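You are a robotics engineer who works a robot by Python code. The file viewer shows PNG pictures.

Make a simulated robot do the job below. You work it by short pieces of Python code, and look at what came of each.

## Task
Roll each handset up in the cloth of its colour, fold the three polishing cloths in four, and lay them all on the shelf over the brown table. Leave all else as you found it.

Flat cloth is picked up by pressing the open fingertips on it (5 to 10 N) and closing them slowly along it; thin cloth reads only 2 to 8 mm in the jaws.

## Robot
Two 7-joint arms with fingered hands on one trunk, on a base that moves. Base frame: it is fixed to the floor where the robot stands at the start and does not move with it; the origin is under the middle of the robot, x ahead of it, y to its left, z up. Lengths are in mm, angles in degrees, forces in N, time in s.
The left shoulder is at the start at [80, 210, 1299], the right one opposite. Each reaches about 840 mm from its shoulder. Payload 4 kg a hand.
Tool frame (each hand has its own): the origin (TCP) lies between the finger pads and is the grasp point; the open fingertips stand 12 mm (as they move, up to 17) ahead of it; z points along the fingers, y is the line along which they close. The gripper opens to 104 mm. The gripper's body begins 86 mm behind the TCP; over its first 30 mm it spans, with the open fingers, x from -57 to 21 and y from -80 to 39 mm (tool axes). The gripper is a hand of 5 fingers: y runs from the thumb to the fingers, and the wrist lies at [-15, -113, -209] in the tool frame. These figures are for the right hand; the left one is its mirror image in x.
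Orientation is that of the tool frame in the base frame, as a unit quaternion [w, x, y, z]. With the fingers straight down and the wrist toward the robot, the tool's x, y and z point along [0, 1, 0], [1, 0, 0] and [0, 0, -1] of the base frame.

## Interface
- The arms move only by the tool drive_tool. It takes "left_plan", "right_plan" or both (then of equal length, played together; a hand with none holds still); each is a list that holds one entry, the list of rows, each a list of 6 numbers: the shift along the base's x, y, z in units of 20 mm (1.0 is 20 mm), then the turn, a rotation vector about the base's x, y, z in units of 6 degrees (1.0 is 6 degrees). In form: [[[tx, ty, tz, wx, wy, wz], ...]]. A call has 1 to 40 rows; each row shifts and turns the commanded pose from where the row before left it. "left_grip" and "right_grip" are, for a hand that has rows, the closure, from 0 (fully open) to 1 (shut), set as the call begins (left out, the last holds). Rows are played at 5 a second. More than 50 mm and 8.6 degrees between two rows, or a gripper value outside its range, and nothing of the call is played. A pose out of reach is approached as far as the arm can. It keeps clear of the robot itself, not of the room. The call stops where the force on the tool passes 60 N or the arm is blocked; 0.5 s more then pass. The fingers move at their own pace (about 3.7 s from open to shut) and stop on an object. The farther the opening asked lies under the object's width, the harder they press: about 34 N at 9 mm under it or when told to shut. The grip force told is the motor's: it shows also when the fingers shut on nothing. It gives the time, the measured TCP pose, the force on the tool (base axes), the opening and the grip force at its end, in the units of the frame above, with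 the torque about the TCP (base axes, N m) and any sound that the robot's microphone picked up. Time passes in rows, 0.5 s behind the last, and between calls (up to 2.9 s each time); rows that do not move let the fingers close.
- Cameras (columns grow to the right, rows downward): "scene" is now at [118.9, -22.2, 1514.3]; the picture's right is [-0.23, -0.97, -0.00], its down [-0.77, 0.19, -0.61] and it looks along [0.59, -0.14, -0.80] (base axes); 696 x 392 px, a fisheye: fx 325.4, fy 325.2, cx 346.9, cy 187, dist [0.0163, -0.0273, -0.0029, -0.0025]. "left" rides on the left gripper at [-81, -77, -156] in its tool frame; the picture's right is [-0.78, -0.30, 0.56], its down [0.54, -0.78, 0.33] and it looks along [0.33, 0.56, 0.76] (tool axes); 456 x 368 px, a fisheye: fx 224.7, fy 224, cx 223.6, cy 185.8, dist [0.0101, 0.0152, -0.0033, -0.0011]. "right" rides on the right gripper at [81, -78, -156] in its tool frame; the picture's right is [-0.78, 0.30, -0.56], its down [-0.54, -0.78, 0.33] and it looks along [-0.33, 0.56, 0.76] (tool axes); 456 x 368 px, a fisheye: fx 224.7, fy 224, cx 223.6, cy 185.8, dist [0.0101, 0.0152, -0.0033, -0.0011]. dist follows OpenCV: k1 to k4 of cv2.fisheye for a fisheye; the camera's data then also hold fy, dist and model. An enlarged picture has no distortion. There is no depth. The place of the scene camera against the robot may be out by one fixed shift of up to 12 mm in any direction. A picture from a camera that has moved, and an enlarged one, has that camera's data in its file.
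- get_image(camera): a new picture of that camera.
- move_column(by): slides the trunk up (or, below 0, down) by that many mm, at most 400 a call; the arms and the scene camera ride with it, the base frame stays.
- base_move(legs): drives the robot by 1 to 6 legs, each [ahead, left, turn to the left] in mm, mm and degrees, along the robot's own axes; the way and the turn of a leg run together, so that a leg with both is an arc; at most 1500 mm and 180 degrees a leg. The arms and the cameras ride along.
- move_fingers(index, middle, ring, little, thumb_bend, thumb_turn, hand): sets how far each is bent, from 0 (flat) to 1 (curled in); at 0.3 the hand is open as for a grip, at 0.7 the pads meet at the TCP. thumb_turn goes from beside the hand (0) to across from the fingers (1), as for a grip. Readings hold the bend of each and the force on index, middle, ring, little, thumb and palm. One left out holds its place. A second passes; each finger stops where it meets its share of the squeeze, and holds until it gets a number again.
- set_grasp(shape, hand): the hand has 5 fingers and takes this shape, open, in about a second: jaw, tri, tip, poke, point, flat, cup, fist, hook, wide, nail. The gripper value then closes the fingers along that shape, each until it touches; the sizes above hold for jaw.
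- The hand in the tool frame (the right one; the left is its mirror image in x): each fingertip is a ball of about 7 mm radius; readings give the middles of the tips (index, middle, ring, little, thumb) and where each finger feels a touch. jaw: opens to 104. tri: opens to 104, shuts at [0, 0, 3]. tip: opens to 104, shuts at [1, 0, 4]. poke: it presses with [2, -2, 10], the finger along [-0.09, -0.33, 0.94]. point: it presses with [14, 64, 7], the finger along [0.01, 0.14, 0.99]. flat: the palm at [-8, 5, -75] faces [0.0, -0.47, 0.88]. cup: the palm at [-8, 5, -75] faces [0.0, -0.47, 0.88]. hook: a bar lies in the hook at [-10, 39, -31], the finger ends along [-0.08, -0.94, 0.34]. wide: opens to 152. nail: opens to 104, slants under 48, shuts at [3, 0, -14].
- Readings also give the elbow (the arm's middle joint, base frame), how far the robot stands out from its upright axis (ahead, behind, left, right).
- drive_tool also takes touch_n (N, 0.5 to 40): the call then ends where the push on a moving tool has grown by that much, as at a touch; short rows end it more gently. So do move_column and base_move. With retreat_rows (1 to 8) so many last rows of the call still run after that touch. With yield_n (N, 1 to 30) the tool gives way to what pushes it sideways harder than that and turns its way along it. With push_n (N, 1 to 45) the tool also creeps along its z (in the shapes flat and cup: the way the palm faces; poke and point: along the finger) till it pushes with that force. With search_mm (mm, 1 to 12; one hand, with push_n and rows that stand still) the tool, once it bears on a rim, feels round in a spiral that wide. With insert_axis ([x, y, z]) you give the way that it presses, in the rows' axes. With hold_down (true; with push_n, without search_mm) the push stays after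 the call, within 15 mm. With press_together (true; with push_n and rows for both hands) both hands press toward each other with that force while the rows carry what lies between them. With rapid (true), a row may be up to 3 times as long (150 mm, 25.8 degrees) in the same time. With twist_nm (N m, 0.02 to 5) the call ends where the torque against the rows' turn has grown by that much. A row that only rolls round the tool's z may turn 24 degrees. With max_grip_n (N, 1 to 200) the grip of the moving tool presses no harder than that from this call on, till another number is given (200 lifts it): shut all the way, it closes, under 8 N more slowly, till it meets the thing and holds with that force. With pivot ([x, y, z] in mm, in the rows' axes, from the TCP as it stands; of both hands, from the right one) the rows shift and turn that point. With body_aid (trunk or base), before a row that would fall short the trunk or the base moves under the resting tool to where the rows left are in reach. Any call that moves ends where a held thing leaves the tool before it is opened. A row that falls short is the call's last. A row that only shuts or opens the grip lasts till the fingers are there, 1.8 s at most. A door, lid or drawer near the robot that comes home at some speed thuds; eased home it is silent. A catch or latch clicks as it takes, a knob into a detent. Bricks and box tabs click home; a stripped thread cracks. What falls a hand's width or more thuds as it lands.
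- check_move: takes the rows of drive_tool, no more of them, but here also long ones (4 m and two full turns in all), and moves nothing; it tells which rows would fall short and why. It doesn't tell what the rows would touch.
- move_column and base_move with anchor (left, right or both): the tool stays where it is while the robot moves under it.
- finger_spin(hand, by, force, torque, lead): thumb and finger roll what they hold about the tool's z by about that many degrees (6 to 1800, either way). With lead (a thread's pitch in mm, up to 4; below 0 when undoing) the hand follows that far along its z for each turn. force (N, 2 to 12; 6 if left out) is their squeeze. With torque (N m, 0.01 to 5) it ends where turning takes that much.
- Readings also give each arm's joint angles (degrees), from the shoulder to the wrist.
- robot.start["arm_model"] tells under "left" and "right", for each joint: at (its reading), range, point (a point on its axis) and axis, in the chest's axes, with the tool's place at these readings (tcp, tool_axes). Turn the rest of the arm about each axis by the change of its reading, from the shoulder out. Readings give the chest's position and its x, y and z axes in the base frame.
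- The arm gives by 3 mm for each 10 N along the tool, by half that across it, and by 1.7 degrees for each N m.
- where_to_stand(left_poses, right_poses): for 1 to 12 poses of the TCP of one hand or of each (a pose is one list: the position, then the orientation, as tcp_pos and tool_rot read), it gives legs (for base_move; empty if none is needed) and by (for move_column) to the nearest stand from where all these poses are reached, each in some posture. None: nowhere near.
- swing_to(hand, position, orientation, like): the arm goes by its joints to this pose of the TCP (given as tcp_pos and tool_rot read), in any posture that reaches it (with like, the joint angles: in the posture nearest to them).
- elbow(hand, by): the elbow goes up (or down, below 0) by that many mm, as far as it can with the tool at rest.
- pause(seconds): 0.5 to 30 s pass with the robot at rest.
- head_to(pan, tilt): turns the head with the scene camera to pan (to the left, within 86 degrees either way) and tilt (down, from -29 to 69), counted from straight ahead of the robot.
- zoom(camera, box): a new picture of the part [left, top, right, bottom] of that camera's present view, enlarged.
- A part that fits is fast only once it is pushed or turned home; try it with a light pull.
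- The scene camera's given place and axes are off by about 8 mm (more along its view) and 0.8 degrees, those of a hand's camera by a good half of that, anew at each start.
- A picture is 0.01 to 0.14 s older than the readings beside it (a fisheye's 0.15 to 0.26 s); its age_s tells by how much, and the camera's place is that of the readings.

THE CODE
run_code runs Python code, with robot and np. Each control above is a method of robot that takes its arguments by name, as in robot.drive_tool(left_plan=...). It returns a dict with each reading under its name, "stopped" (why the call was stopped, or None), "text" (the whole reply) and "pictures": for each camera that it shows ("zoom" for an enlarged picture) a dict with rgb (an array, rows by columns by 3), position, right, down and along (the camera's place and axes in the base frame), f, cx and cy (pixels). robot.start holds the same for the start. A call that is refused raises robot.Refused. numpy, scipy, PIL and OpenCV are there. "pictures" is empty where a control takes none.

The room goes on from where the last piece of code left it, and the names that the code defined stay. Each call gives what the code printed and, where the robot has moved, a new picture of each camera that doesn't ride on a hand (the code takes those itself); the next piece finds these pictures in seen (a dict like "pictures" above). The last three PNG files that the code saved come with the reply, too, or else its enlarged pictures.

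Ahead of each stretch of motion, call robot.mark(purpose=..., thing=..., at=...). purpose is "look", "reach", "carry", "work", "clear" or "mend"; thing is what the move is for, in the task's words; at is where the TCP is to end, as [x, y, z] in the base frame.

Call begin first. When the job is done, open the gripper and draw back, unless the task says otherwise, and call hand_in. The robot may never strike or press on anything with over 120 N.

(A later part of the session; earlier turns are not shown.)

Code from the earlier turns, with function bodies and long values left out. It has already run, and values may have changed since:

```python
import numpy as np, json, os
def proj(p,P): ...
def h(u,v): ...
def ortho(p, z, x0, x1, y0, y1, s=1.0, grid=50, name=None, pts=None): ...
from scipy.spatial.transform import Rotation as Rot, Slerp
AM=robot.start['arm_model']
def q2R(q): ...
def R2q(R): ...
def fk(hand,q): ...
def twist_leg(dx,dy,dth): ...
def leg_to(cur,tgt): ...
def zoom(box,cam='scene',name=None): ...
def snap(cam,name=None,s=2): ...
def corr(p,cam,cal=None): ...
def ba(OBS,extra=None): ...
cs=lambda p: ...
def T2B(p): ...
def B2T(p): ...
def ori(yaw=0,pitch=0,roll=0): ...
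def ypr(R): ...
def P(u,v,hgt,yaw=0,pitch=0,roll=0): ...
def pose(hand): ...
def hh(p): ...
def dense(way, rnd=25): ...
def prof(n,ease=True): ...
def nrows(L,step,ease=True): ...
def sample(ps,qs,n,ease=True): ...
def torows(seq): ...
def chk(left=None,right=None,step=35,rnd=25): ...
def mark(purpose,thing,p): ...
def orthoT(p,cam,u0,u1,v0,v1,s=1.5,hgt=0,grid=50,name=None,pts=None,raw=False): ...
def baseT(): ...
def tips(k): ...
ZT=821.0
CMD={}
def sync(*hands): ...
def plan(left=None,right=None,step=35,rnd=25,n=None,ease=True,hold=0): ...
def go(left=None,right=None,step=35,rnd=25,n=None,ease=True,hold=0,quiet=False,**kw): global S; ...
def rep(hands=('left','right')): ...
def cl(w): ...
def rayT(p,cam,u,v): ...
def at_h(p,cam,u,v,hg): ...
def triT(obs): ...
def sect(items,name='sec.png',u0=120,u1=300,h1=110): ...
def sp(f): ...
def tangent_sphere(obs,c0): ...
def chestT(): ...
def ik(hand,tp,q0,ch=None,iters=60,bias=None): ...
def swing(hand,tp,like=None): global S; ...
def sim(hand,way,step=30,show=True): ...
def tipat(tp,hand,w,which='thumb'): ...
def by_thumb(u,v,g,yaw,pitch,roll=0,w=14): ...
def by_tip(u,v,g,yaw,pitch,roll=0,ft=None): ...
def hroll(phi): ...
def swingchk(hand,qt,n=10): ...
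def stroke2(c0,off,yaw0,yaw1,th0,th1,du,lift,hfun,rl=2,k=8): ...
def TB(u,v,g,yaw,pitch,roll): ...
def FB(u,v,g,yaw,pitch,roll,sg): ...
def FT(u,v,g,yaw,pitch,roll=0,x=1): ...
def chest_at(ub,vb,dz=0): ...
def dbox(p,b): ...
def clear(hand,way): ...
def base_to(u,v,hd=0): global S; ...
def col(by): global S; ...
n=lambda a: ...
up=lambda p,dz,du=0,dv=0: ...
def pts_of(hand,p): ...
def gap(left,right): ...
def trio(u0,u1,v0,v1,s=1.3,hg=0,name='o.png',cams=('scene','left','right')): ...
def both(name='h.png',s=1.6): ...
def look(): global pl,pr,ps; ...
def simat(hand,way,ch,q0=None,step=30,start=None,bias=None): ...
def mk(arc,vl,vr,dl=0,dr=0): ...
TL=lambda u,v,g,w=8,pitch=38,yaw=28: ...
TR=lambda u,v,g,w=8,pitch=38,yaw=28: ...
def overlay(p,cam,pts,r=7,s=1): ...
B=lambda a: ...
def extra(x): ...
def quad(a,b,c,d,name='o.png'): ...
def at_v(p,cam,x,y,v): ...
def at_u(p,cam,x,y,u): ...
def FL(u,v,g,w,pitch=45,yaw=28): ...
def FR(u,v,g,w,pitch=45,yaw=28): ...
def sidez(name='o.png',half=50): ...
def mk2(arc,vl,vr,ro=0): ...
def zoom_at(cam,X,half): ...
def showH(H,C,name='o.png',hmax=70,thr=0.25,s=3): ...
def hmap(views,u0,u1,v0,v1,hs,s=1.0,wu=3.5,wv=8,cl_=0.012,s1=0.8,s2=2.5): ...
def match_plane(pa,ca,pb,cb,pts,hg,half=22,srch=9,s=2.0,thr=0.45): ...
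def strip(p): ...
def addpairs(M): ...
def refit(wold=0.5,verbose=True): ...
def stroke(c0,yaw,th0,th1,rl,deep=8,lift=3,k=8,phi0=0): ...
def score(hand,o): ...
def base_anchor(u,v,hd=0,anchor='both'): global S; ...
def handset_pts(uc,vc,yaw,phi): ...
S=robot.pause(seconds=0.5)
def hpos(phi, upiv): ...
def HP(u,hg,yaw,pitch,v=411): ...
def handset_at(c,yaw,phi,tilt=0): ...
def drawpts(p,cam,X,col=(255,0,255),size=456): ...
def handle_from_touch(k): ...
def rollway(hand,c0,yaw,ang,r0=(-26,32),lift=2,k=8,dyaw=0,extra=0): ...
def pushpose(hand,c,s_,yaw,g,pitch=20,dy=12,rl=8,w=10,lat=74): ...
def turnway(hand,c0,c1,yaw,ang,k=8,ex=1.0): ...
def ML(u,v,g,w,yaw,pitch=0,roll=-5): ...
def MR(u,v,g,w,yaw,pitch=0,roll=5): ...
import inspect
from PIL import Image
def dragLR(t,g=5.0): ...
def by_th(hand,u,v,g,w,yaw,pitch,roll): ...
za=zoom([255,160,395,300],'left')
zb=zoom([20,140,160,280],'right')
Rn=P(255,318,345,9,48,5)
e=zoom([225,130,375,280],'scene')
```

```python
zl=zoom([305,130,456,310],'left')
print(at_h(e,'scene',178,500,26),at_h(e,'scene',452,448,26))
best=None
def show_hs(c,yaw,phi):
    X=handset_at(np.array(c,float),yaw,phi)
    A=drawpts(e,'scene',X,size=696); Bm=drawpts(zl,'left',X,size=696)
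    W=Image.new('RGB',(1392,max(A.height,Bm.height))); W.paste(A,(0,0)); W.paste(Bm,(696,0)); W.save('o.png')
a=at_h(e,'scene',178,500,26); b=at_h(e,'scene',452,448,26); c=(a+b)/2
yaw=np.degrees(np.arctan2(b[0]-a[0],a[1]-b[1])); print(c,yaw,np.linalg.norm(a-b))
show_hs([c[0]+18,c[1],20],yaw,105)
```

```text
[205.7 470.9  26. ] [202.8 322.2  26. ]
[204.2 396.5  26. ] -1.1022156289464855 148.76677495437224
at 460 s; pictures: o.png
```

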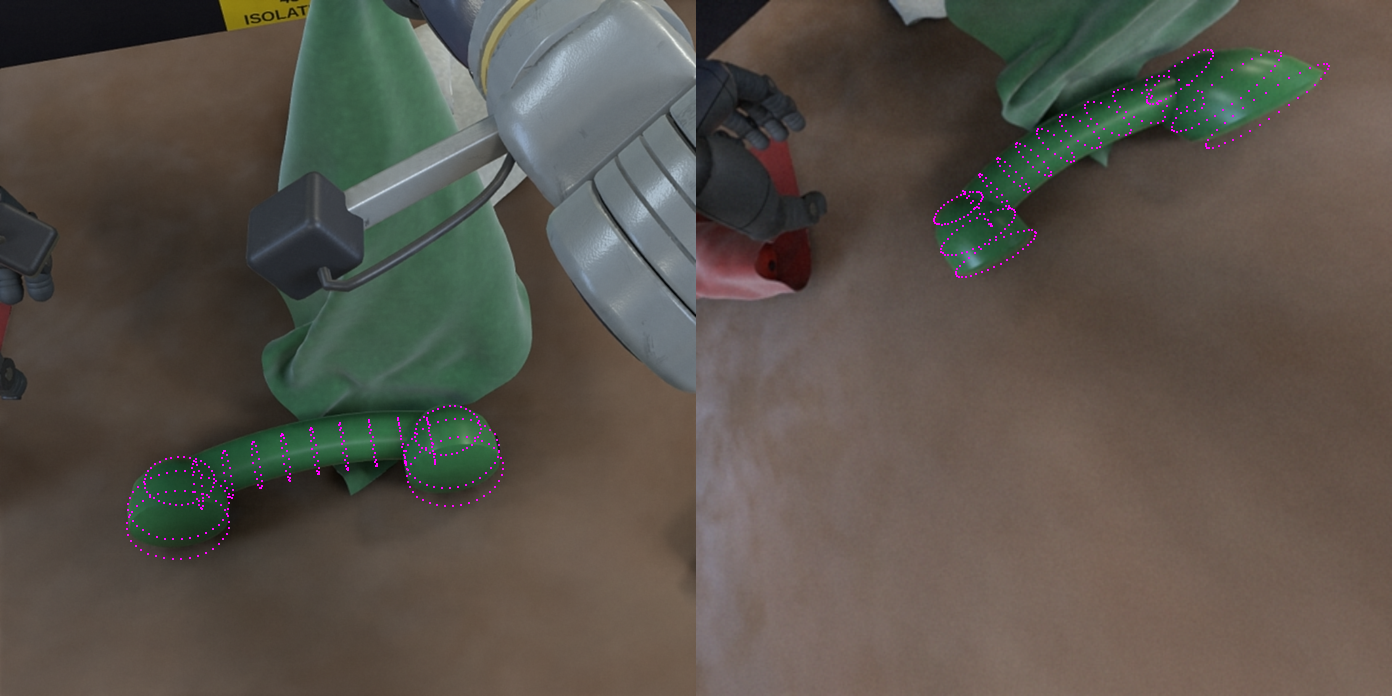

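```python
show_hs([226,397,22],-1,98)
Rp=P(250,215,465,5,70,5)
G0=P(225,384,23,-1,-17,0)
Lw=[P(250,470,105,-6,-8,0),P(240,388,80,-1,-17,0),G0]
Lc=[G0,P(215,388,70,0,5,0),P(160,396,70,0,45,0),P(143,397,41,0,52,0)]
o=sim('right',[P(250,290,430,8,62,5),Rp]); clear('right',[P(250,290,430,8,62,5),Rp])
o=sim('left',Lw); clear('left',Lw)
o=sim('left',Lw+Lc); clear('left',Lw+Lc); print(score('left',o))
print(np.array(AM['left']['range']).T, np.array(AM['right']['range']).T)
gap(Lw,[P(250,290,430,8,62,5),Rp])
```

```text
end [ 48.  26. -56. 120.  -5. -28.  28.   0.] min [ 30.  25. -57. 112. -15. -46.  28.   0.] max [ 48.  26. -55. 120.  -5. -28.  34.   0.] elbow [-170.1   62.2  218.8]
right clear (shelf, table): {'wrist': (257, 344), 'cam': (249, 372), 'neck': (203, 356), 'back': (123, 369), 'fing': (86, 372)}
end [-25.  35.   2.  55.  -9. -72.  23.   0.] min [-25.  29.   2.  55.  -9. -80. -11.   0.] max [ -5.  38.   9.  76.   7. -64.  23.   0.] elbow [-98.  517.4 235.3]
left clear (shelf, table): {'wrist': (90, 201), 'cam': (113, 171), 'neck': (90, 148), 'back': (94, 67), 'fing': (149, 24)}
end [ -39.   -6.   -9.   69. -112.  -53.  123.    0.] min [ -39.   -7.   -9.   56. -112.  -80.  -11.    0.] max [ -5.  38.   9.  87.   7. -41. 123.   0.] elbow [-276.8  618.1  197.1]
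left clear (shelf, table): {'wrist': (90, 67), 'cam': (113, 57), 'neck': (90, 44), 'back': (94, 61), 'fing': (149, 30)}
(35, 15, 0)
[[-107.  -66. -147.    2. -164. -115. -172.]
 [ 107.  124.  147.  147.  164.  115.  172.]] [[-107.  -66. -147.    2. -164. -115. -172.]
 [ 107.  124.  147.  147.  164.  115.  172.]]
hand gap min 114 at 12 end 180
at 460 s; pictures: o.png
```

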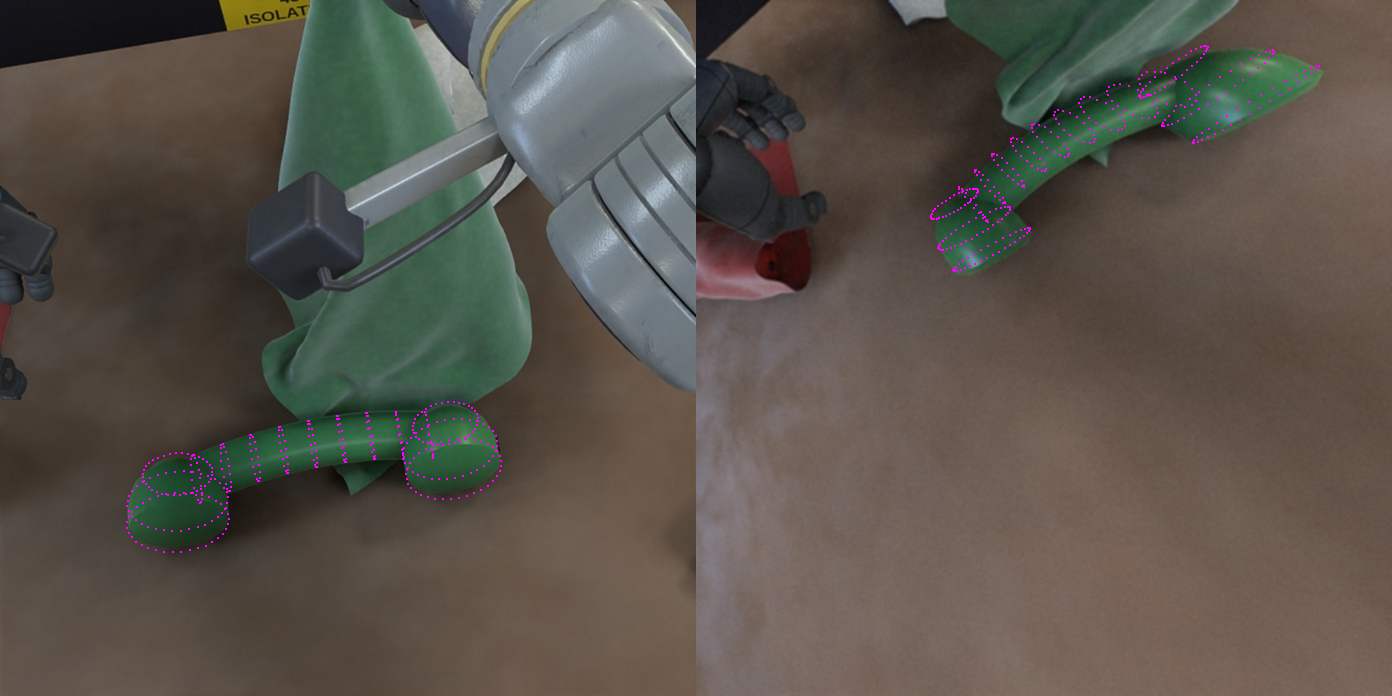

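```python
G0=P(224.5,384,22.5,-1,-17,0)
mark('mend','green handset',G0)
Gp=P(238,385,68,-1,-17,0)
go(left=[P(275,515,100,-8,-3,-3),P(250,450,105,-4,-12,0),Gp],right=[P(250,300,430,8,60,5),Rp],step=30,left_grip=1-42/104)
look(); both(); e=zoom([225,130,445,290],'scene'); Image.fromarray(e['rgb']).save('e.png')
```

```text
L [237.7 384.6  68.1] ypr [ -1.1 -17.3   0.1] F [0.6 1.1 0.3] w 42.9 gf 0.0 ff [0.0, 0.0, 0.1, 0.0, 0.0, 0.1] q [-24, 38, 2, 59, -8, -79, 21]
R [250.7 214.3 465.7] ypr [ 4.3 69.8  5.8] F [-3.   3.3 -0.6] w 6.1 gf 16.1 ff [0.0, 0.0, 0.0, 0.0, 0.0, 0.0] q [47, 26, -55, 120, -5, -28, 28]
at 463 s; pictures: scene, h.png, e.png
```

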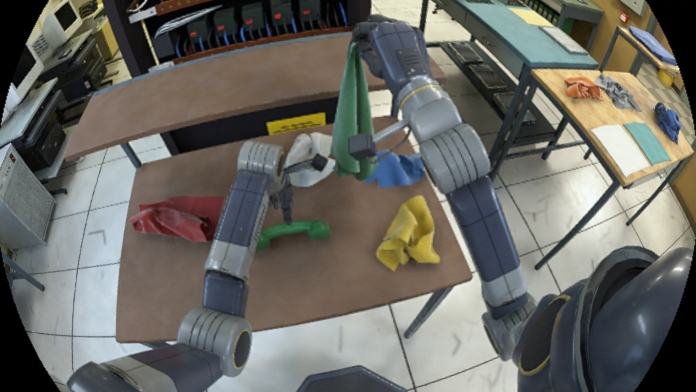

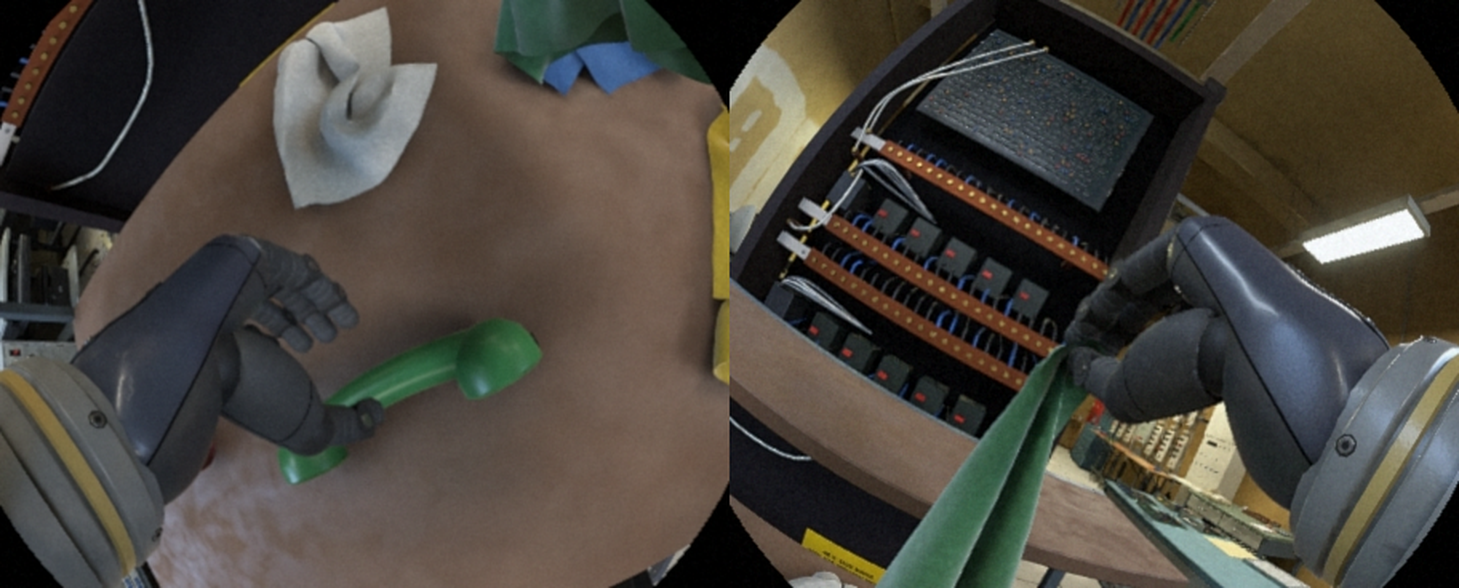

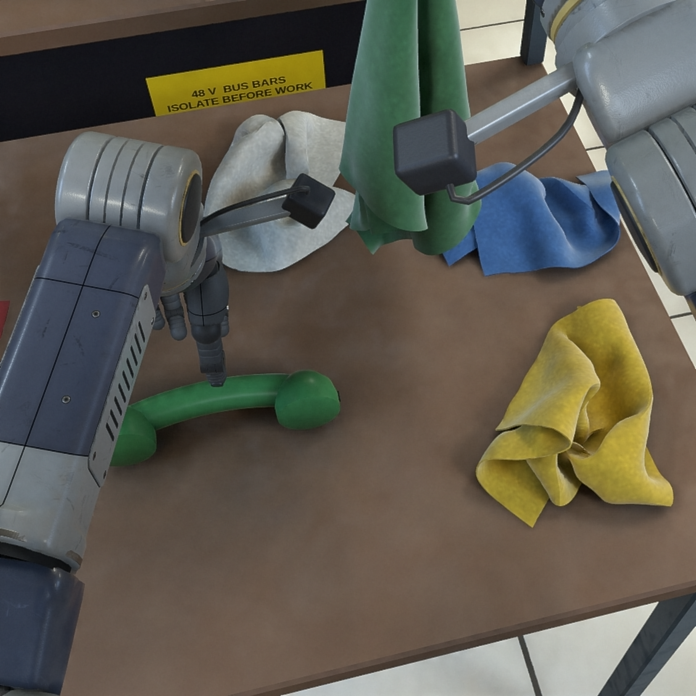

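```python
go(left=[G0],step=20)
go(left=[G0],n=1,hold=6,left_grip=1,max_grip_n=12)
print(S['left_fingertips']); print(np.round(tips('left'),1))
look(); zl=zoom([160,140,360,320],'left'); Image.fromarray(zl['rgb']).save('q.png')
```

```text
L [224.  384.3  21.9] ypr [ -1.1 -17.3   0.1] F [1.9 0.1 0. ] w 43.3 gf 0.1 ff [0.1, 0.0, 0.0, 0.0, 0.1, 0.1] q [-24, 34, 2, 56, -8, -72, 23]
L [224.4 384.2  22.3] ypr [ -1.1 -17.3   0.1] F [2.  0.  0.3] w 24.3 gf 12.2 ff [6.5, 3.1, 1.9, 0.1, 11.4, 0.1] q [-24, 34, 2, 56, -8, -72, 23]
[[-6.9, 18.0, 3.8], [10.9, 18.8, 4.5], [28.4, 17.4, 0.8], [43.4, 17.1, -13.0], [-1.4, -22.0, 3.0]]
[[240.3 377.   13.3]
 [241.2 394.8  12.4]
 [241.3 412.3  16.4]
 [245.4 427.2  29.7]
 [202.4 383.2  26. ]]
at 469 s; pictures: scene, q.png
```

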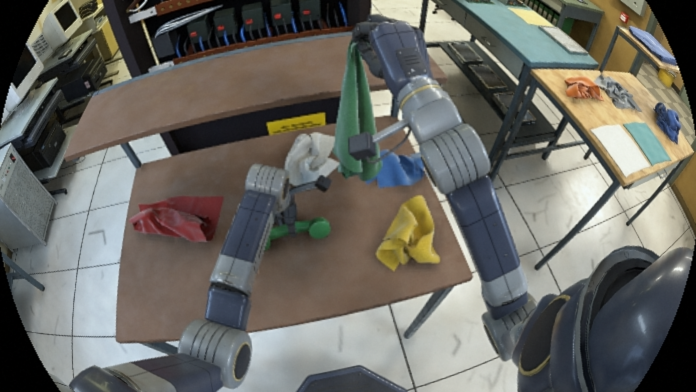

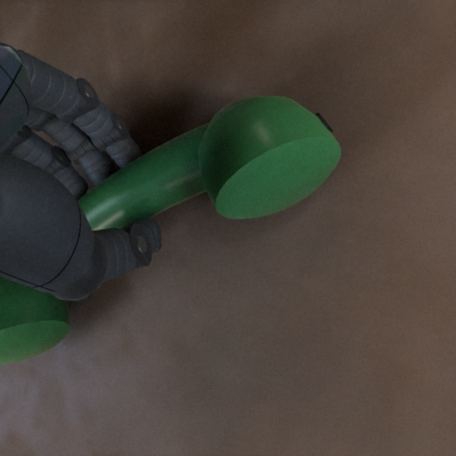

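```python
Lc=[P(222,386,55,-1,-10,0),P(195,394,72,-1,20,0),P(172,397,66,-1,51,0)]
print(chk(left=Lc) if False else '')
mark('mend','green handset',Lc[-1])
go(left=Lc,step=25)
look(); zl=zoom([160,140,360,340],'left'); e=zoom([215,185,345,295],'scene')
print(np.round(tips('left'),1))
Image.fromarray(np.hstack([np.array(Image.fromarray(zl['rgb']).resize((696,696))),e['rgb']])).save('q.png')
```

```text
L [171.9 397.2  65.8] ypr [-1.1 50.7 -0.1] F [ 0.4  0.2 -1.9] w 23.9 gf 11.9 ff [5.4, 2.6, 2.1, 0.0, 11.5, 0.0] q [-35, -5, -7, 75, -110, -44, 118]
[[185.6 390.7  76.9]
 [187.5 407.8  77.5]
 [184.1 423.9  78.1]
 [173.6 440.6  87.2]
 [159.6 396.9  46.5]]
at 473 s; pictures: scene, q.png
```

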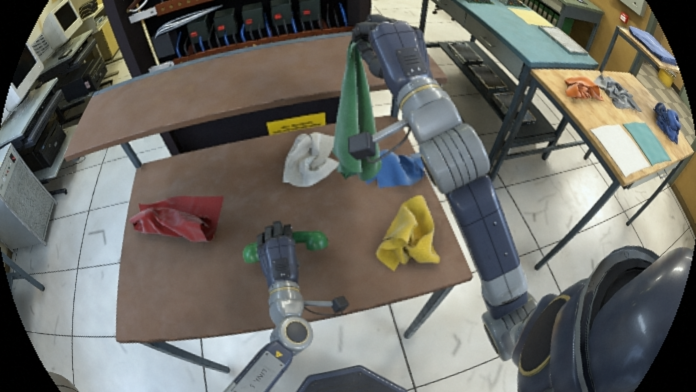

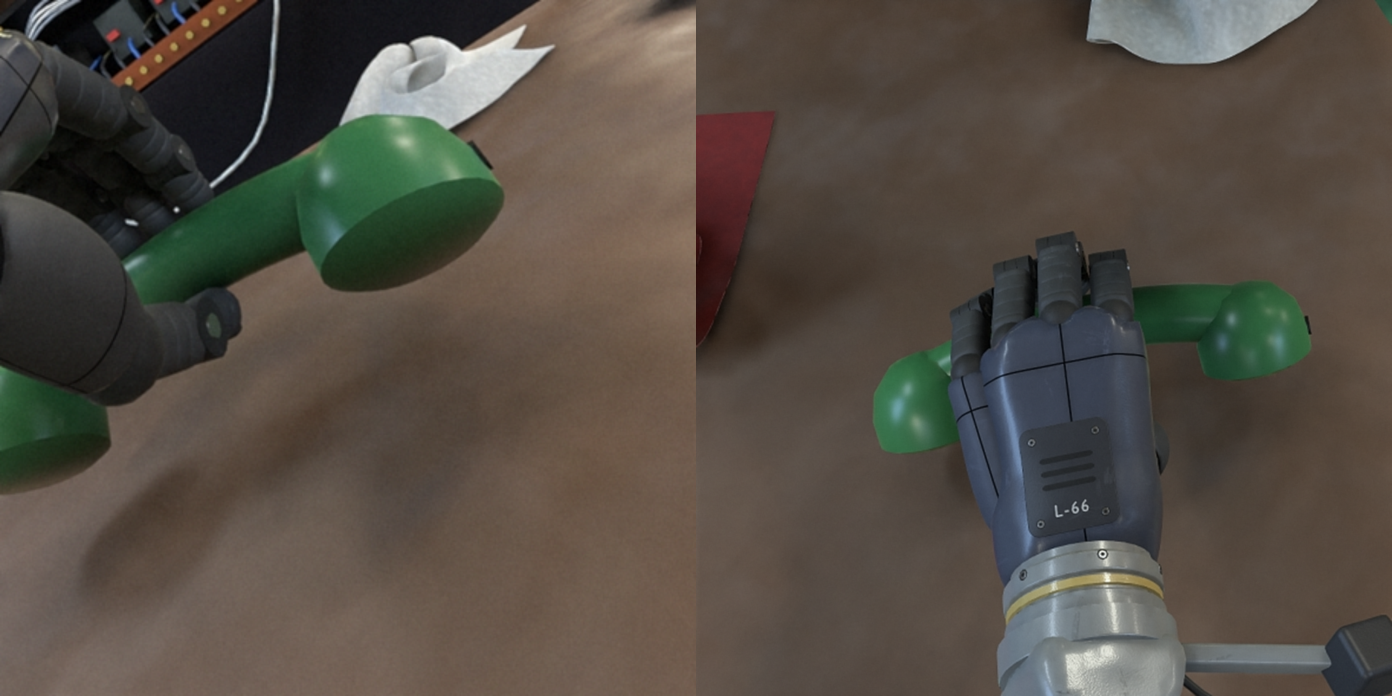

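```python
from scipy.optimize import least_squares
# rim points of the right cup's flat face in the left zoom (696 scale -> 456)
k=456/696
rim=np.array([(322,272),(345,238),(385,205),(430,185),(470,178),(495,182),(503,200),(480,236),(440,268),(395,288),(350,291),(328,285)])*k
q=corr(zl,'left')
def rimpts(c,yaw,phi,s_,tilt=0,n=360):
    a=np.radians(np.arange(n)*360/n); pts=np.c_[26*np.cos(a),s_+26*np.sin(a),np.full(n,-36.)]
    return (Rot.from_euler('z',yaw,degrees=True)*Rot.from_euler('x',tilt,degrees=True)*Rot.from_euler('y',phi,degrees=True)).apply(pts)+c
def res(x):
    uv=proj(q,T2B(rimpts(x[:3],-1,x[3],-74,n=1440)+[0,0,ZT]))
    return np.r_[np.min(np.linalg.norm(uv[None]-rim[:,None],axis=2),axis=1),(x[1]-410)*0.2]
r=least_squares(res,[172,410,62,40],diff_step=1e-3); print(r.x,r.fun.round(1))
show_hs(r.x[:3],-1,r.x[3])
```

```text
[181.5 409.7  64.3  45. ] [ 0.7  3.1  0.1  1.3  1.7  1.7  2.1  2.4  0.8  2.4  0.7  0.9 -0.1]
at 473 s; pictures: o.png
```

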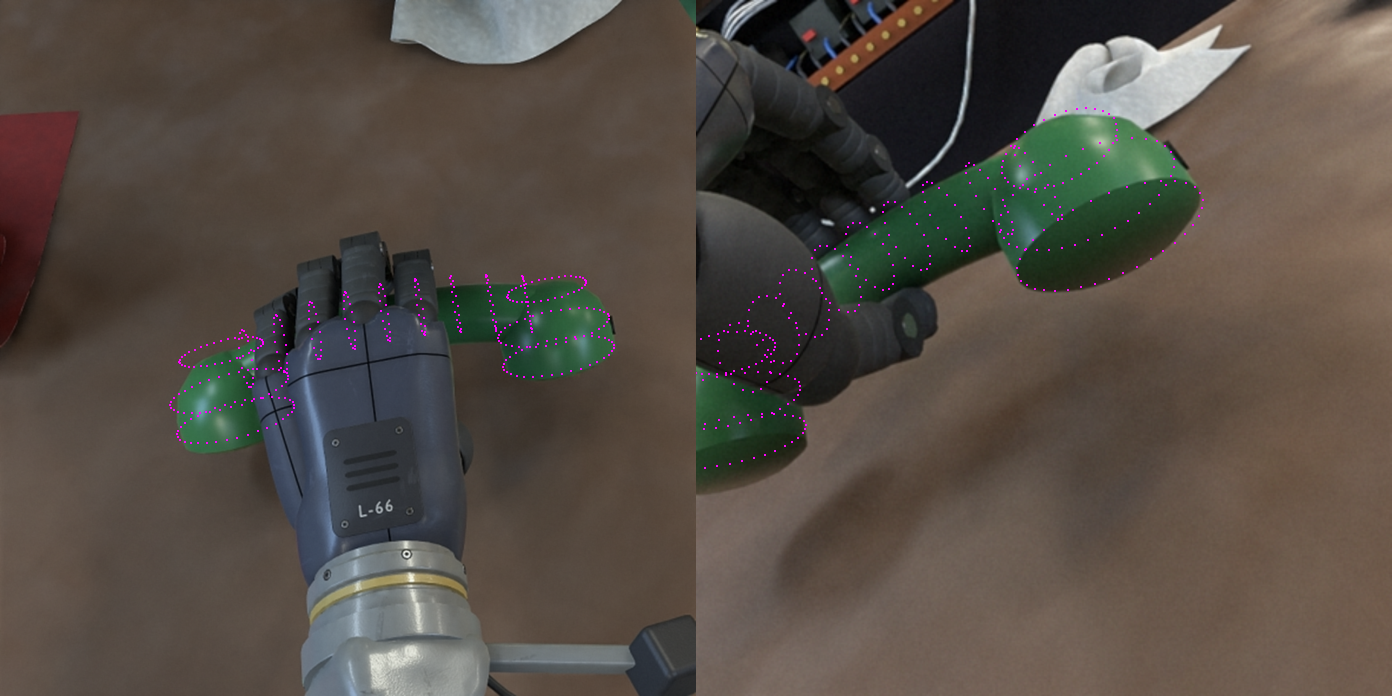

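```python
Ld=P(172,397,47.5,1,59,0)
clear('left',[Ld]); sim('left',[Ld])
go(left=[P(172,397,60,1,57,0),Ld],step=10,hold=1)
look(); zl=zoom([160,140,360,340],'left'); e=zoom([215,185,345,295],'scene')
print(np.round(tips('left'),1))
Image.fromarray(np.hstack([np.array(Image.fromarray(zl['rgb']).resize((696,696))),e['rgb']])).save('q.png')
```

```text
left clear (shelf, table): {'wrist': (385, 33), 'cam': (364, 37), 'neck': (338, 28), 'back': (251, 60), 'fing': (228, 74)}
end [ -37.   -0.   -8.   60. -122.  -57.  133.    0.] min [ -37.   -5.   -8.   60. -122.  -57.  118.    0.] max [ -35.   -0.   -7.   74. -110.  -45.  133.    0.] elbow [-254.7  598.2  194. ]
L [172.2 396.7  48.4] ypr [ 0.6 58.8  0.2] F [-1.4  0.2  1.1] w 23.9 gf 12.2 ff [5.0, 3.2, 3.1, 0.9, 12.0, 0.1] q [-37, -1, -8, 61, -122, -57, 132]
[[184.5 390.6  61.4]
 [185.6 407.8  62.2]
 [181.6 423.8  62.3]
 [169.7 438.7  70.6]
 [162.8 396.1  27.6]]
at 475 s; pictures: scene, q.png
```

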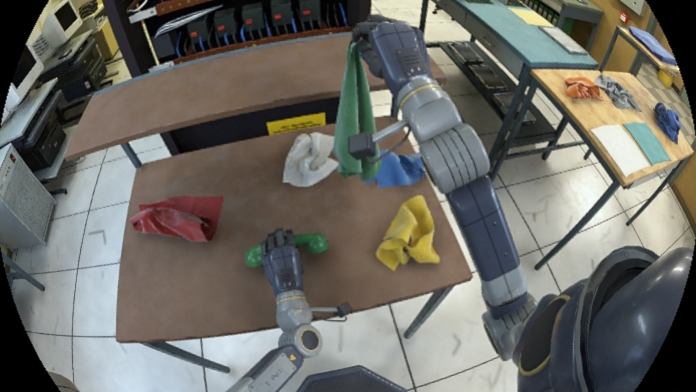

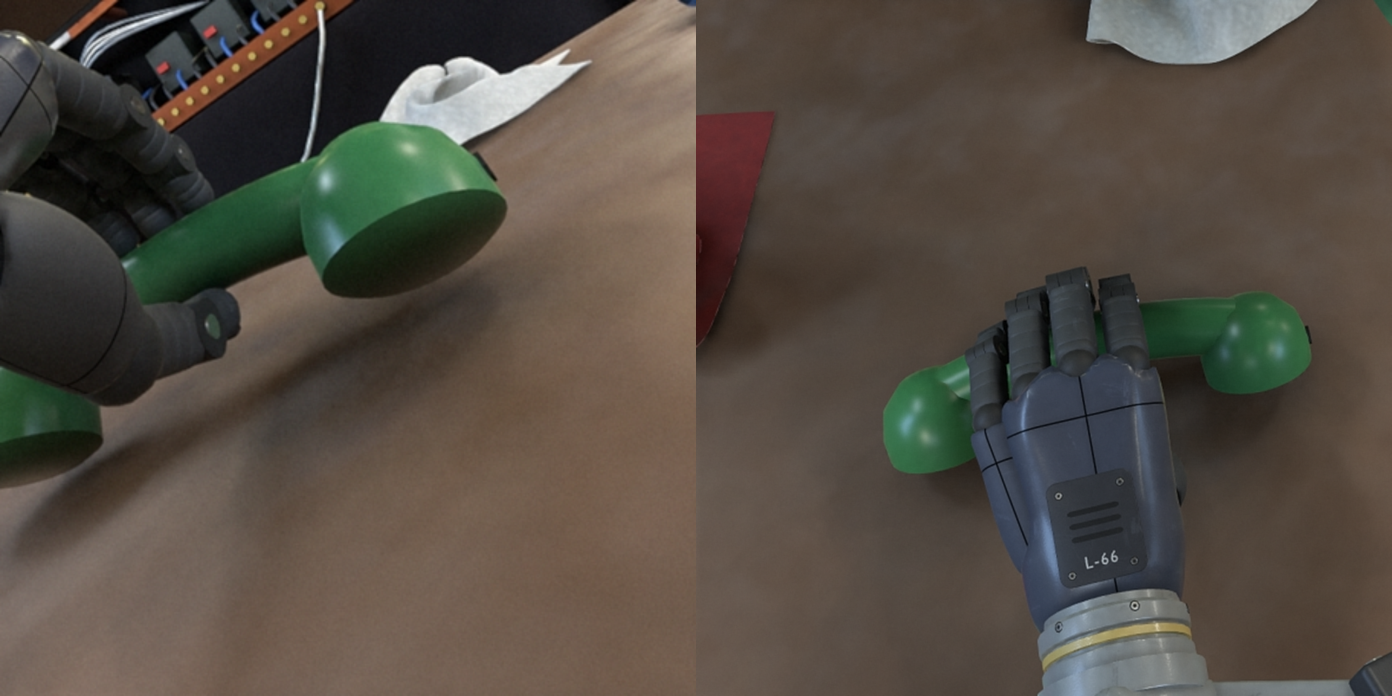

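```python
Le=P(146,397,42,1,42,0)
go(left=[P(168,397,46,1,57,0),P(158,397,44,1,50,0),Le],n=5,ease=False,left_grip=1-48/104)
look(); zl=zoom([160,140,360,340],'left'); e=zoom([215,185,345,295],'scene')
print(np.round(tips('left'),1))
Image.fromarray(np.hstack([np.array(Image.fromarray(zl['rgb']).resize((696,696))),e['rgb']])).save('q.png')
```

```text
L [146.2 397.5  42.3] ypr [ 0.9 42.  -0.2] F [ 0.1 -0.2 -0.6] w 49.4 gf 0.0 ff [0.0, 0.0, 0.0, 0.1, 0.3, 0.1] q [-35, -7, -10, 78, -94, -46, 105]
[[172.3 391.6  60.6]
 [172.  409.4  60.2]
 [169.9 424.9  63.6]
 [162.  439.8  73.2]
 [122.7 396.7  17.2]]
at 476 s; pictures: scene, q.png
```

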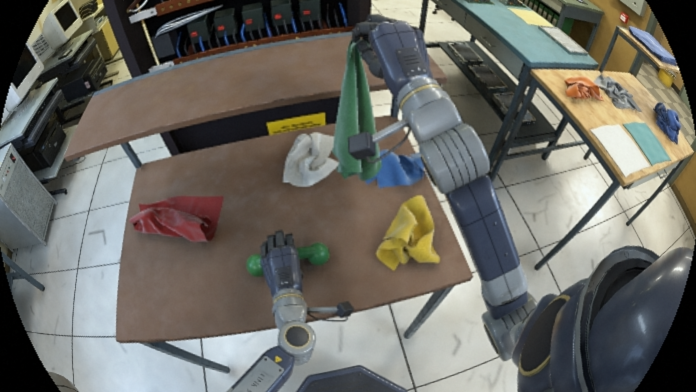

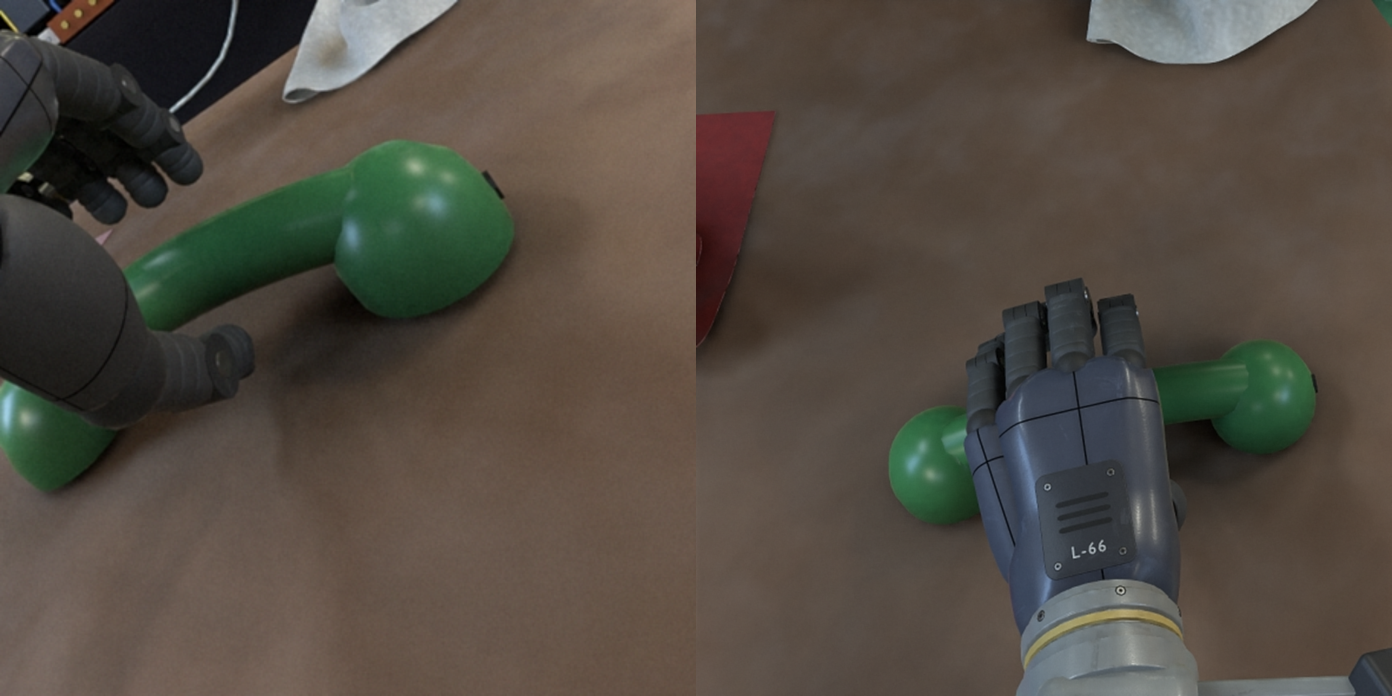

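```python
Lw=[P(120,400,80,0,42,0),P(110,440,170,-20,50,0),P(140,420,230,-40,60,0)]
sim('left',Lw); clear('left',Lw); gap(Lw,[CMD['right']])
mark('reach','green cloth',Lw[-1])
go(left=Lw,step=35)
look(); both(); e=zoom([290,20,440,200],'scene'); Image.fromarray(e['rgb']).save('e.png')
```

```text
end [ -98.  -46.   51.  106. -126.  -23.  162.    0.] min [ -98.  -46.  -11.   78. -126.  -46.   97.    0.] max [-35.  -7.  51. 110. -90. -12. 162.   0.] elbow [-224.5  808.1  295.6]
left clear (shelf, table): {'wrist': (319, 90), 'cam': (362, 83), 'neck': (278, 70), 'back': (206, 73), 'fing': (177, 69)}
hand gap min 203 at 30 end 203
L [139.9 419.7 229.6] ypr [-39.7  59.9  -0.3] F [ 0.6  0.  -1. ] w 47.5 gf 0.0 ff [0.0, 0.1, 0.0, 0.0, 0.1, 0.1] q [-98, -47, 50, 106, -124, -23, 160]
at 480 s; pictures: scene, h.png, e.png
```

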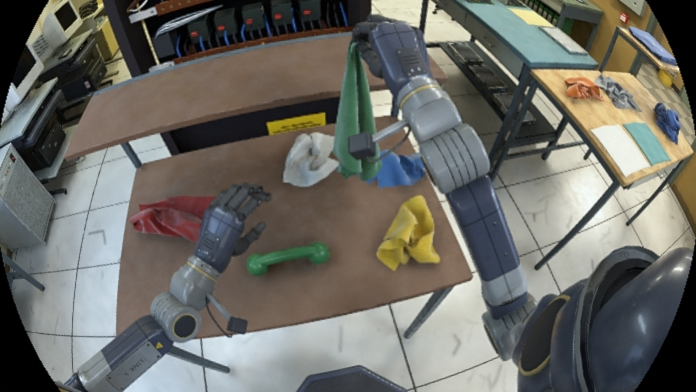

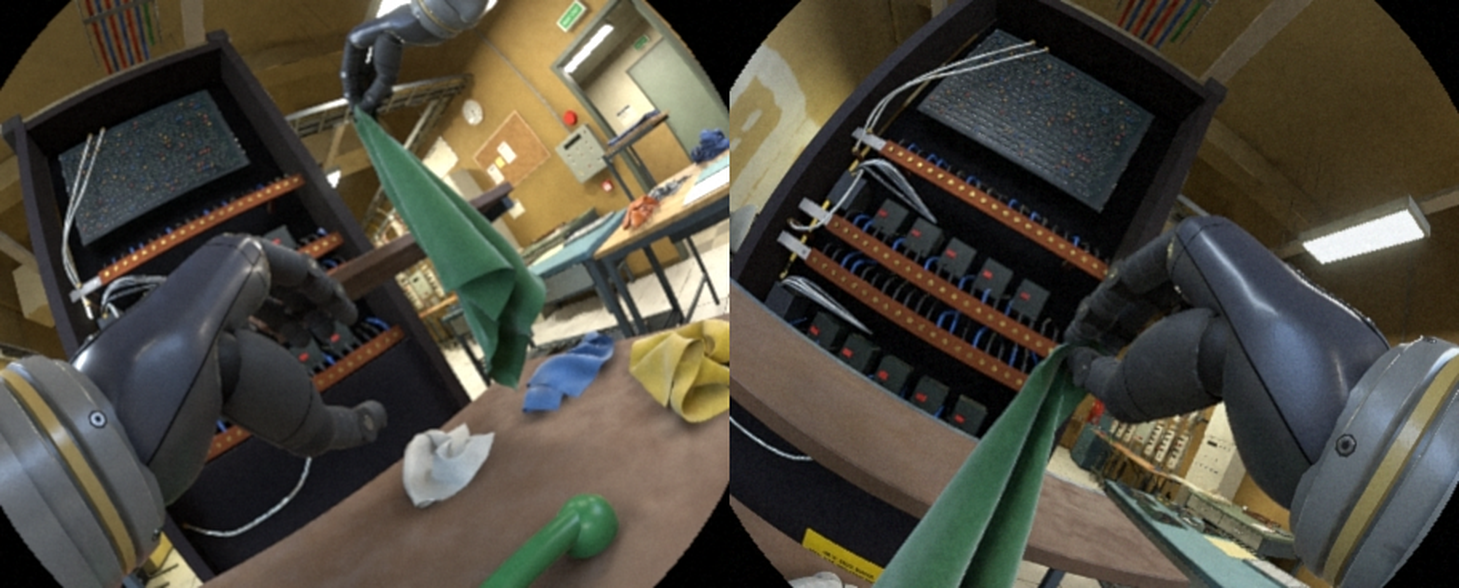

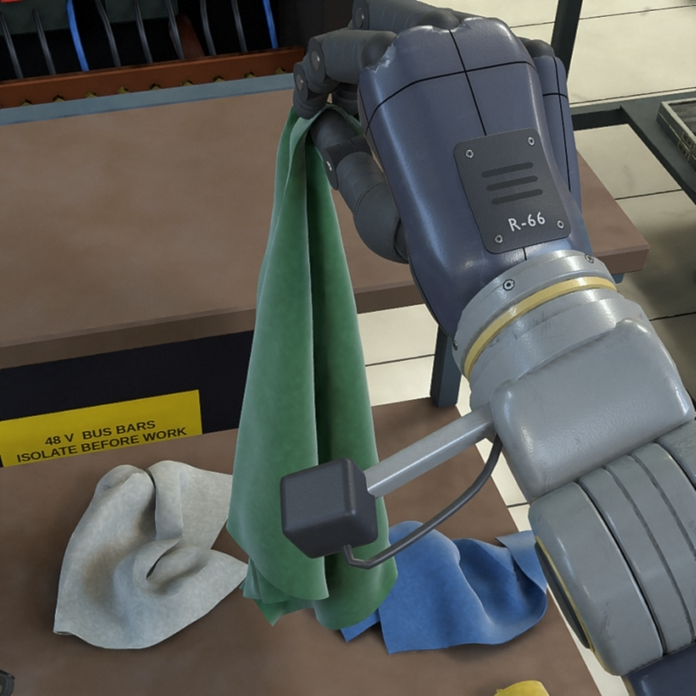

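```python
zl=zoom([240,120,370,250],'left'); e=zoom([325,120,390,190],'scene')
Image.fromarray(np.hstack([np.array(Image.fromarray(zl['rgb']).resize((696,696),Image.LANCZOS)),e['rgb']])).save('q.png')
zl2=zoom([190,40,370,250],'left'); Image.fromarray(zl2['rgb']).resize((912,912),Image.LANCZOS).save('e.png')
```

```text
at 480 s; pictures: q.png, e.png
```

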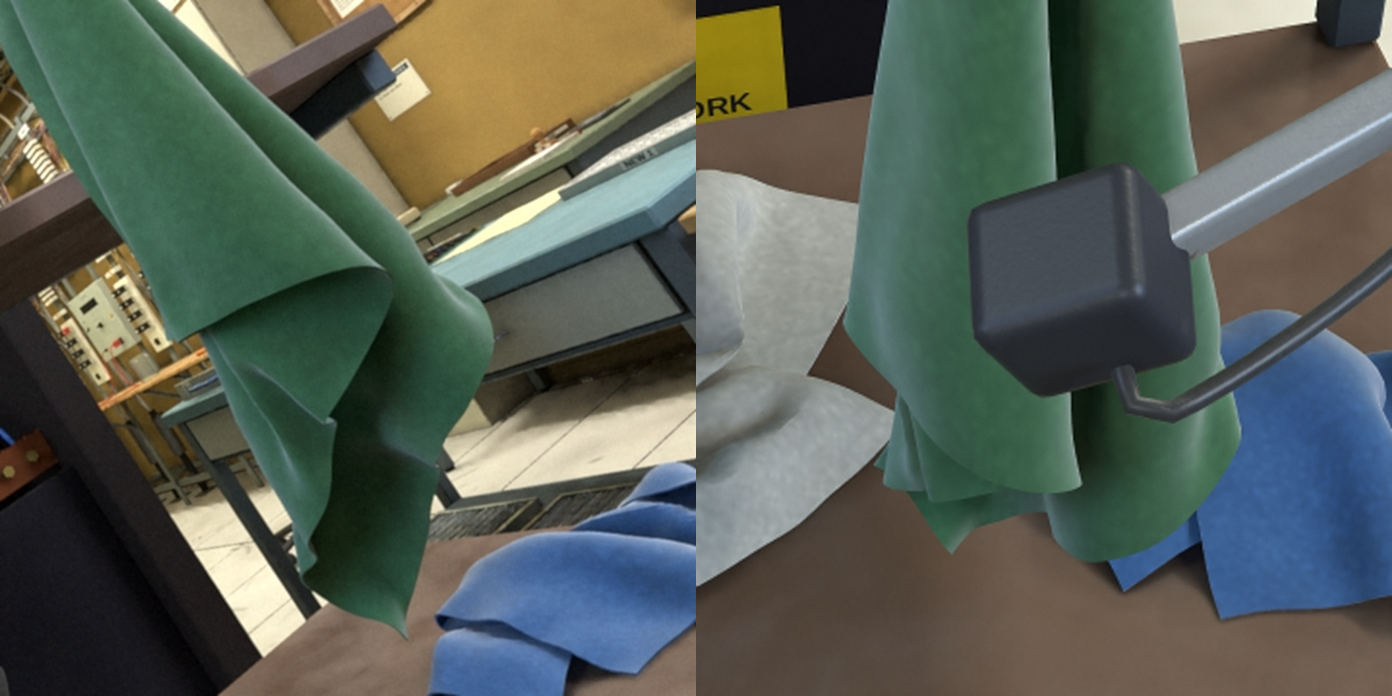

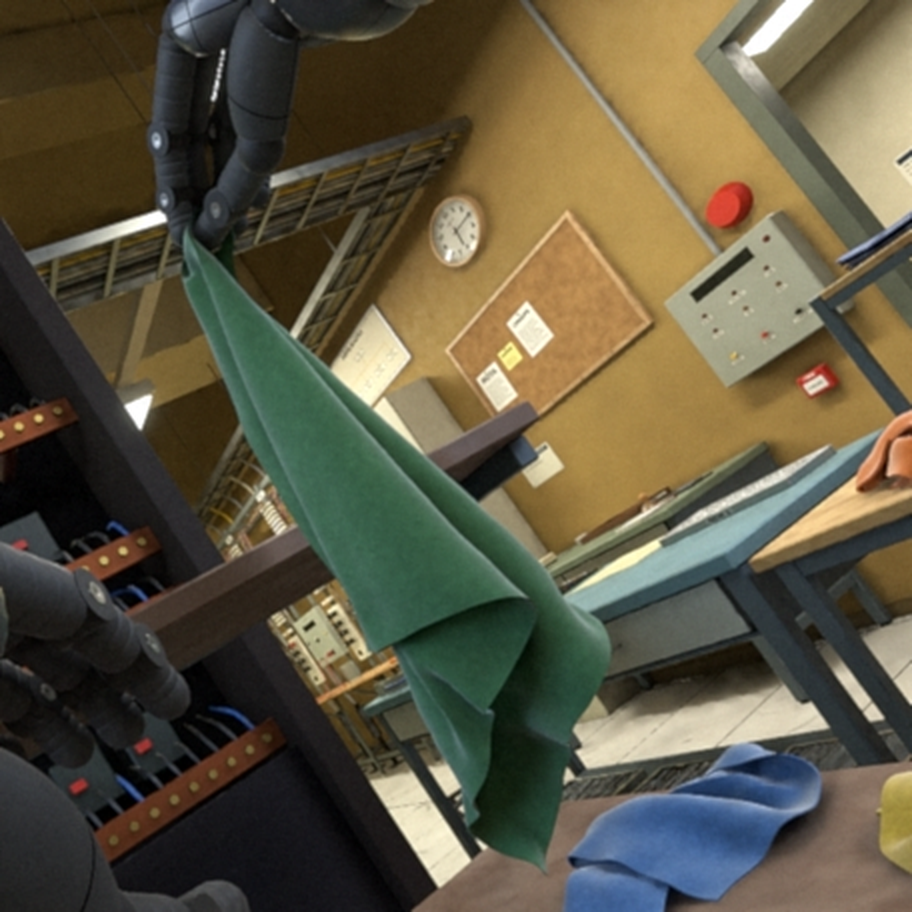

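```python
k=456/696
T=hh(pose('right')[0]); print(T)
for nm,a,b in [('left fold',(168,340),(149,325)),('near fold',(388,275),(385,488)),('mid',(333,421),(234,500)),('C',(406,638),(254,553)),('low-left',(303,578),(180,466))]:
    X,er=triT([(zl,'left',a[0]*k,a[1]*k),(e,'scene',b[0],b[1])]); print(nm,X.round(),er,'dist',np.linalg.norm(X-T).round())
```

```text
[250.4 215.4 465.9]
left fold [256. 271. 230.] [1.9 1.9] dist 242.0
near fold [206. 222. 211.] [0.6 0.6] dist 259.0
mid [235. 252. 179.] [1.6 1.6] dist 290.0
C [290. 237.  84.] [0.4 0.4] dist 384.0
low-left [296. 257. 124.] [0.4 0.4] dist 347.0
at 480 s; pictures: none, as the robot has not moved
```

```python
def frame(y,z):
    z=np.array(z,float); z/=np.linalg.norm(z); y=np.array(y,float); y-=z*(y@z); y/=np.linalg.norm(y)
    return Rot.from_matrix(np.c_[np.cross(y,z),y,z])
def PF(X,R): return (np.array([X[0],X[1],X[2]+ZT],float),R)
Rg=frame([0.96,-0.28,0],[-0.2,-0.72,-0.66]); print(ypr(Rg))
zg=Rg.apply([0,0,1])
G=np.array([251,261,246.]); pre=G-zg*70
for Lw in ([P(190,400,270,-25,25,15),PF(pre,Rg)],[P(200,410,240,-15,20,-15),PF(pre,Rg)],[P(220,410,230,-10,20,0),PF(pre,Rg)]):
    o=sim('left',Lw+[PF(G,Rg)]); print(score('left',o)); 
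clear('left',Lw+[PF(G,Rg)]); gap(Lw+[PF(G,Rg)],[CMD['right']])
print(o.round().astype(int))
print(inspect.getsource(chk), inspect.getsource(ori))
```

```text
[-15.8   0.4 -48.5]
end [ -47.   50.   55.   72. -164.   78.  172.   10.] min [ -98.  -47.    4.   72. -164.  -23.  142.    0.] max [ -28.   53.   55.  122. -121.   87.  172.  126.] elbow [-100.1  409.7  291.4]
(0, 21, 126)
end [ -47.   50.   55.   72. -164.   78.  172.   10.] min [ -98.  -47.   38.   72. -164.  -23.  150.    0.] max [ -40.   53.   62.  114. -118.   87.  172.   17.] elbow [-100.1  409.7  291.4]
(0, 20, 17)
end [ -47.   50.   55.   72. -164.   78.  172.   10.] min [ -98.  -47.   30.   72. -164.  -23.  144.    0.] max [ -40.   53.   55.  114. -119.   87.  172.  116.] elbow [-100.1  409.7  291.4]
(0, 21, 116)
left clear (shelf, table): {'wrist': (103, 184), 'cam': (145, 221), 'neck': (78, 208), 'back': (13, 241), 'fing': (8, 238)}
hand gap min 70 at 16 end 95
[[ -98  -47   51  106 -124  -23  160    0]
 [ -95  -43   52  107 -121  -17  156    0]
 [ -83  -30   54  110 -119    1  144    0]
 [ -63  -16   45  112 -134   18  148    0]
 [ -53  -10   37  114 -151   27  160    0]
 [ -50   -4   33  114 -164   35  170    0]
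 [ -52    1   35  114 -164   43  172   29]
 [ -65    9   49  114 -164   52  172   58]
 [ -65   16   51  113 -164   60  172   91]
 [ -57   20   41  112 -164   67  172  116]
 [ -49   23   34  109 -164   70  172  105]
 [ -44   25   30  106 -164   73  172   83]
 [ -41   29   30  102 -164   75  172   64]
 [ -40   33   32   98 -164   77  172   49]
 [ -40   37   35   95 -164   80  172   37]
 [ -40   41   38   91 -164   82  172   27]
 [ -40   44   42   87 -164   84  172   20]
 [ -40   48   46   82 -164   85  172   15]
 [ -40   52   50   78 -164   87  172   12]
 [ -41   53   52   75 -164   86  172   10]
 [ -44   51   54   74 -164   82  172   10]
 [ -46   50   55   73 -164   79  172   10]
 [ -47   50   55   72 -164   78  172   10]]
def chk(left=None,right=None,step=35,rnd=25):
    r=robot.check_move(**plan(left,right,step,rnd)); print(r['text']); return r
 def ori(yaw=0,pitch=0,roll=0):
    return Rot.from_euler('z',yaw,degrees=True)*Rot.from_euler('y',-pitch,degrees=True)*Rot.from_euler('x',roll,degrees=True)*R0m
at 480 s; pictures: none, as the robot has not moved
```

```python
rng=np.random.default_rng(0)
res_=[]
import time; t0=time.time()
for i in range(120):
    w=P(rng.uniform(130,230),rng.uniform(400,500),rng.uniform(150,290),rng.uniform(-20,30),rng.uniform(-10,45),rng.uniform(-20,40))
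    Lw=[w,PF(pre,Rg),PF(G,Rg)]
    o=sim('left',Lw,step=45,show=False); sc=score('left',o)
    if sc[2]<2: res_.append((len(o),sc,hh(w[0]).round(),ypr(w[1]).round(),o[-1].round(),w))
    if time.time()-t0>50: break
res_.sort(key=lambda r:r[0])
print(i,len(res_))
for r in res_[:10]: print(r[:5])
```

```text
119 1
(20, (9, 34, 0), array([173., 484., 161.]), array([24., 42., -4.]), array([-10.,  39., -12.,  72.,  44., -64.,  21.,   0.]))
at 480 s; pictures: none, as the robot has not moved
```

```python
res_=[]; t0=time.time()
for i in range(400):
    w1=P(rng.uniform(120,180),rng.uniform(410,490),rng.uniform(150,230),rng.uniform(-20,20),rng.uniform(40,62),rng.uniform(-15,15))
    w2=P(rng.uniform(160,240),rng.uniform(410,490),rng.uniform(150,260),rng.uniform(-10,20),rng.uniform(0,30),rng.uniform(-25,10))
    Lw=[w1,w2,PF(pre,Rg)]
    o=sim('left',Lw,step=45,show=False); sc=score('left',o)
    if sc[2]<2 and o[-1,5]<0: res_.append((len(o),sc,round(np.abs(np.diff(o[:,:7],axis=0)).sum()),hh(w1[0]).round(),ypr(w1[1]).round(),hh(w2[0]).round(),ypr(w2[1]).round(),o[-1].round(),Lw))
    if time.time()-t0>60: break
res_.sort(key=lambda r:r[1][1]+r[0])
print(i,len(res_))
for r in res_[:8]: print(r[:8])
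```

```text
399 213
(21, (9, 16, 0), 661, array([140., 458., 183.]), array([13., 59., -5.]), array([215., 444., 177.]), array([20.,  7., -2.]), array([-24.,  45.,  22.,  75.,  31., -82.,   9.,   0.]))
(20, (9, 17, 0), 664, array([126., 420., 153.]), array([ 4., 57., -0.]), array([193., 481., 153.]), array([19., 19.,  4.]), array([-22.,  45.,  20.,  75.,  33., -81.,  11.,   0.]))
(19, (9, 18, 0), 650, array([157., 421., 165.]), array([ 9., 62., -7.]), array([223., 415., 202.]), array([ 18.,  18., -13.]), array([-27.,  46.,  28.,  75.,  28., -83.,   7.,   0.]))
(21, (9, 16, 0), 679, array([144., 437., 204.]), array([17., 61., -6.]), array([208., 427., 248.]), array([18., 18.,  4.]), array([-26.,  46.,  27.,  75.,  29., -83.,   8.,   0.]))
(21, (9, 17, 0), 688, array([140., 457., 158.]), array([20., 54., -1.]), array([205., 412., 176.]), array([ 19.,   2., -20.]), array([-18.,  44.,  13.,  75.,  36., -80.,  13.,   0.]))
(20, (9, 18, 0), 714, array([120., 471., 200.]), array([18., 60., -2.]), array([169., 444., 194.]), array([  5.,   7., -14.]), array([-20.,  44.,  16.,  75.,  34., -81.,  12.,   0.]))
(23, (9, 15, 0), 673, array([178., 470., 159.]), array([18., 59., -2.]), array([195., 412., 174.]), array([11.,  3., 10.]), array([-30.,  47.,  33.,  75.,  25., -84.,   5.,   0.]))
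(18, (9, 20, 0), 686, array([153., 427., 184.]), array([10., 53., -5.]), array([167., 435., 172.]), array([  6.,  13., -12.]), array([-21.,  44.,  18.,  75.,  34., -81.,  11.,   0.]))
at 480 s; pictures: none, as the robot has not moved
```

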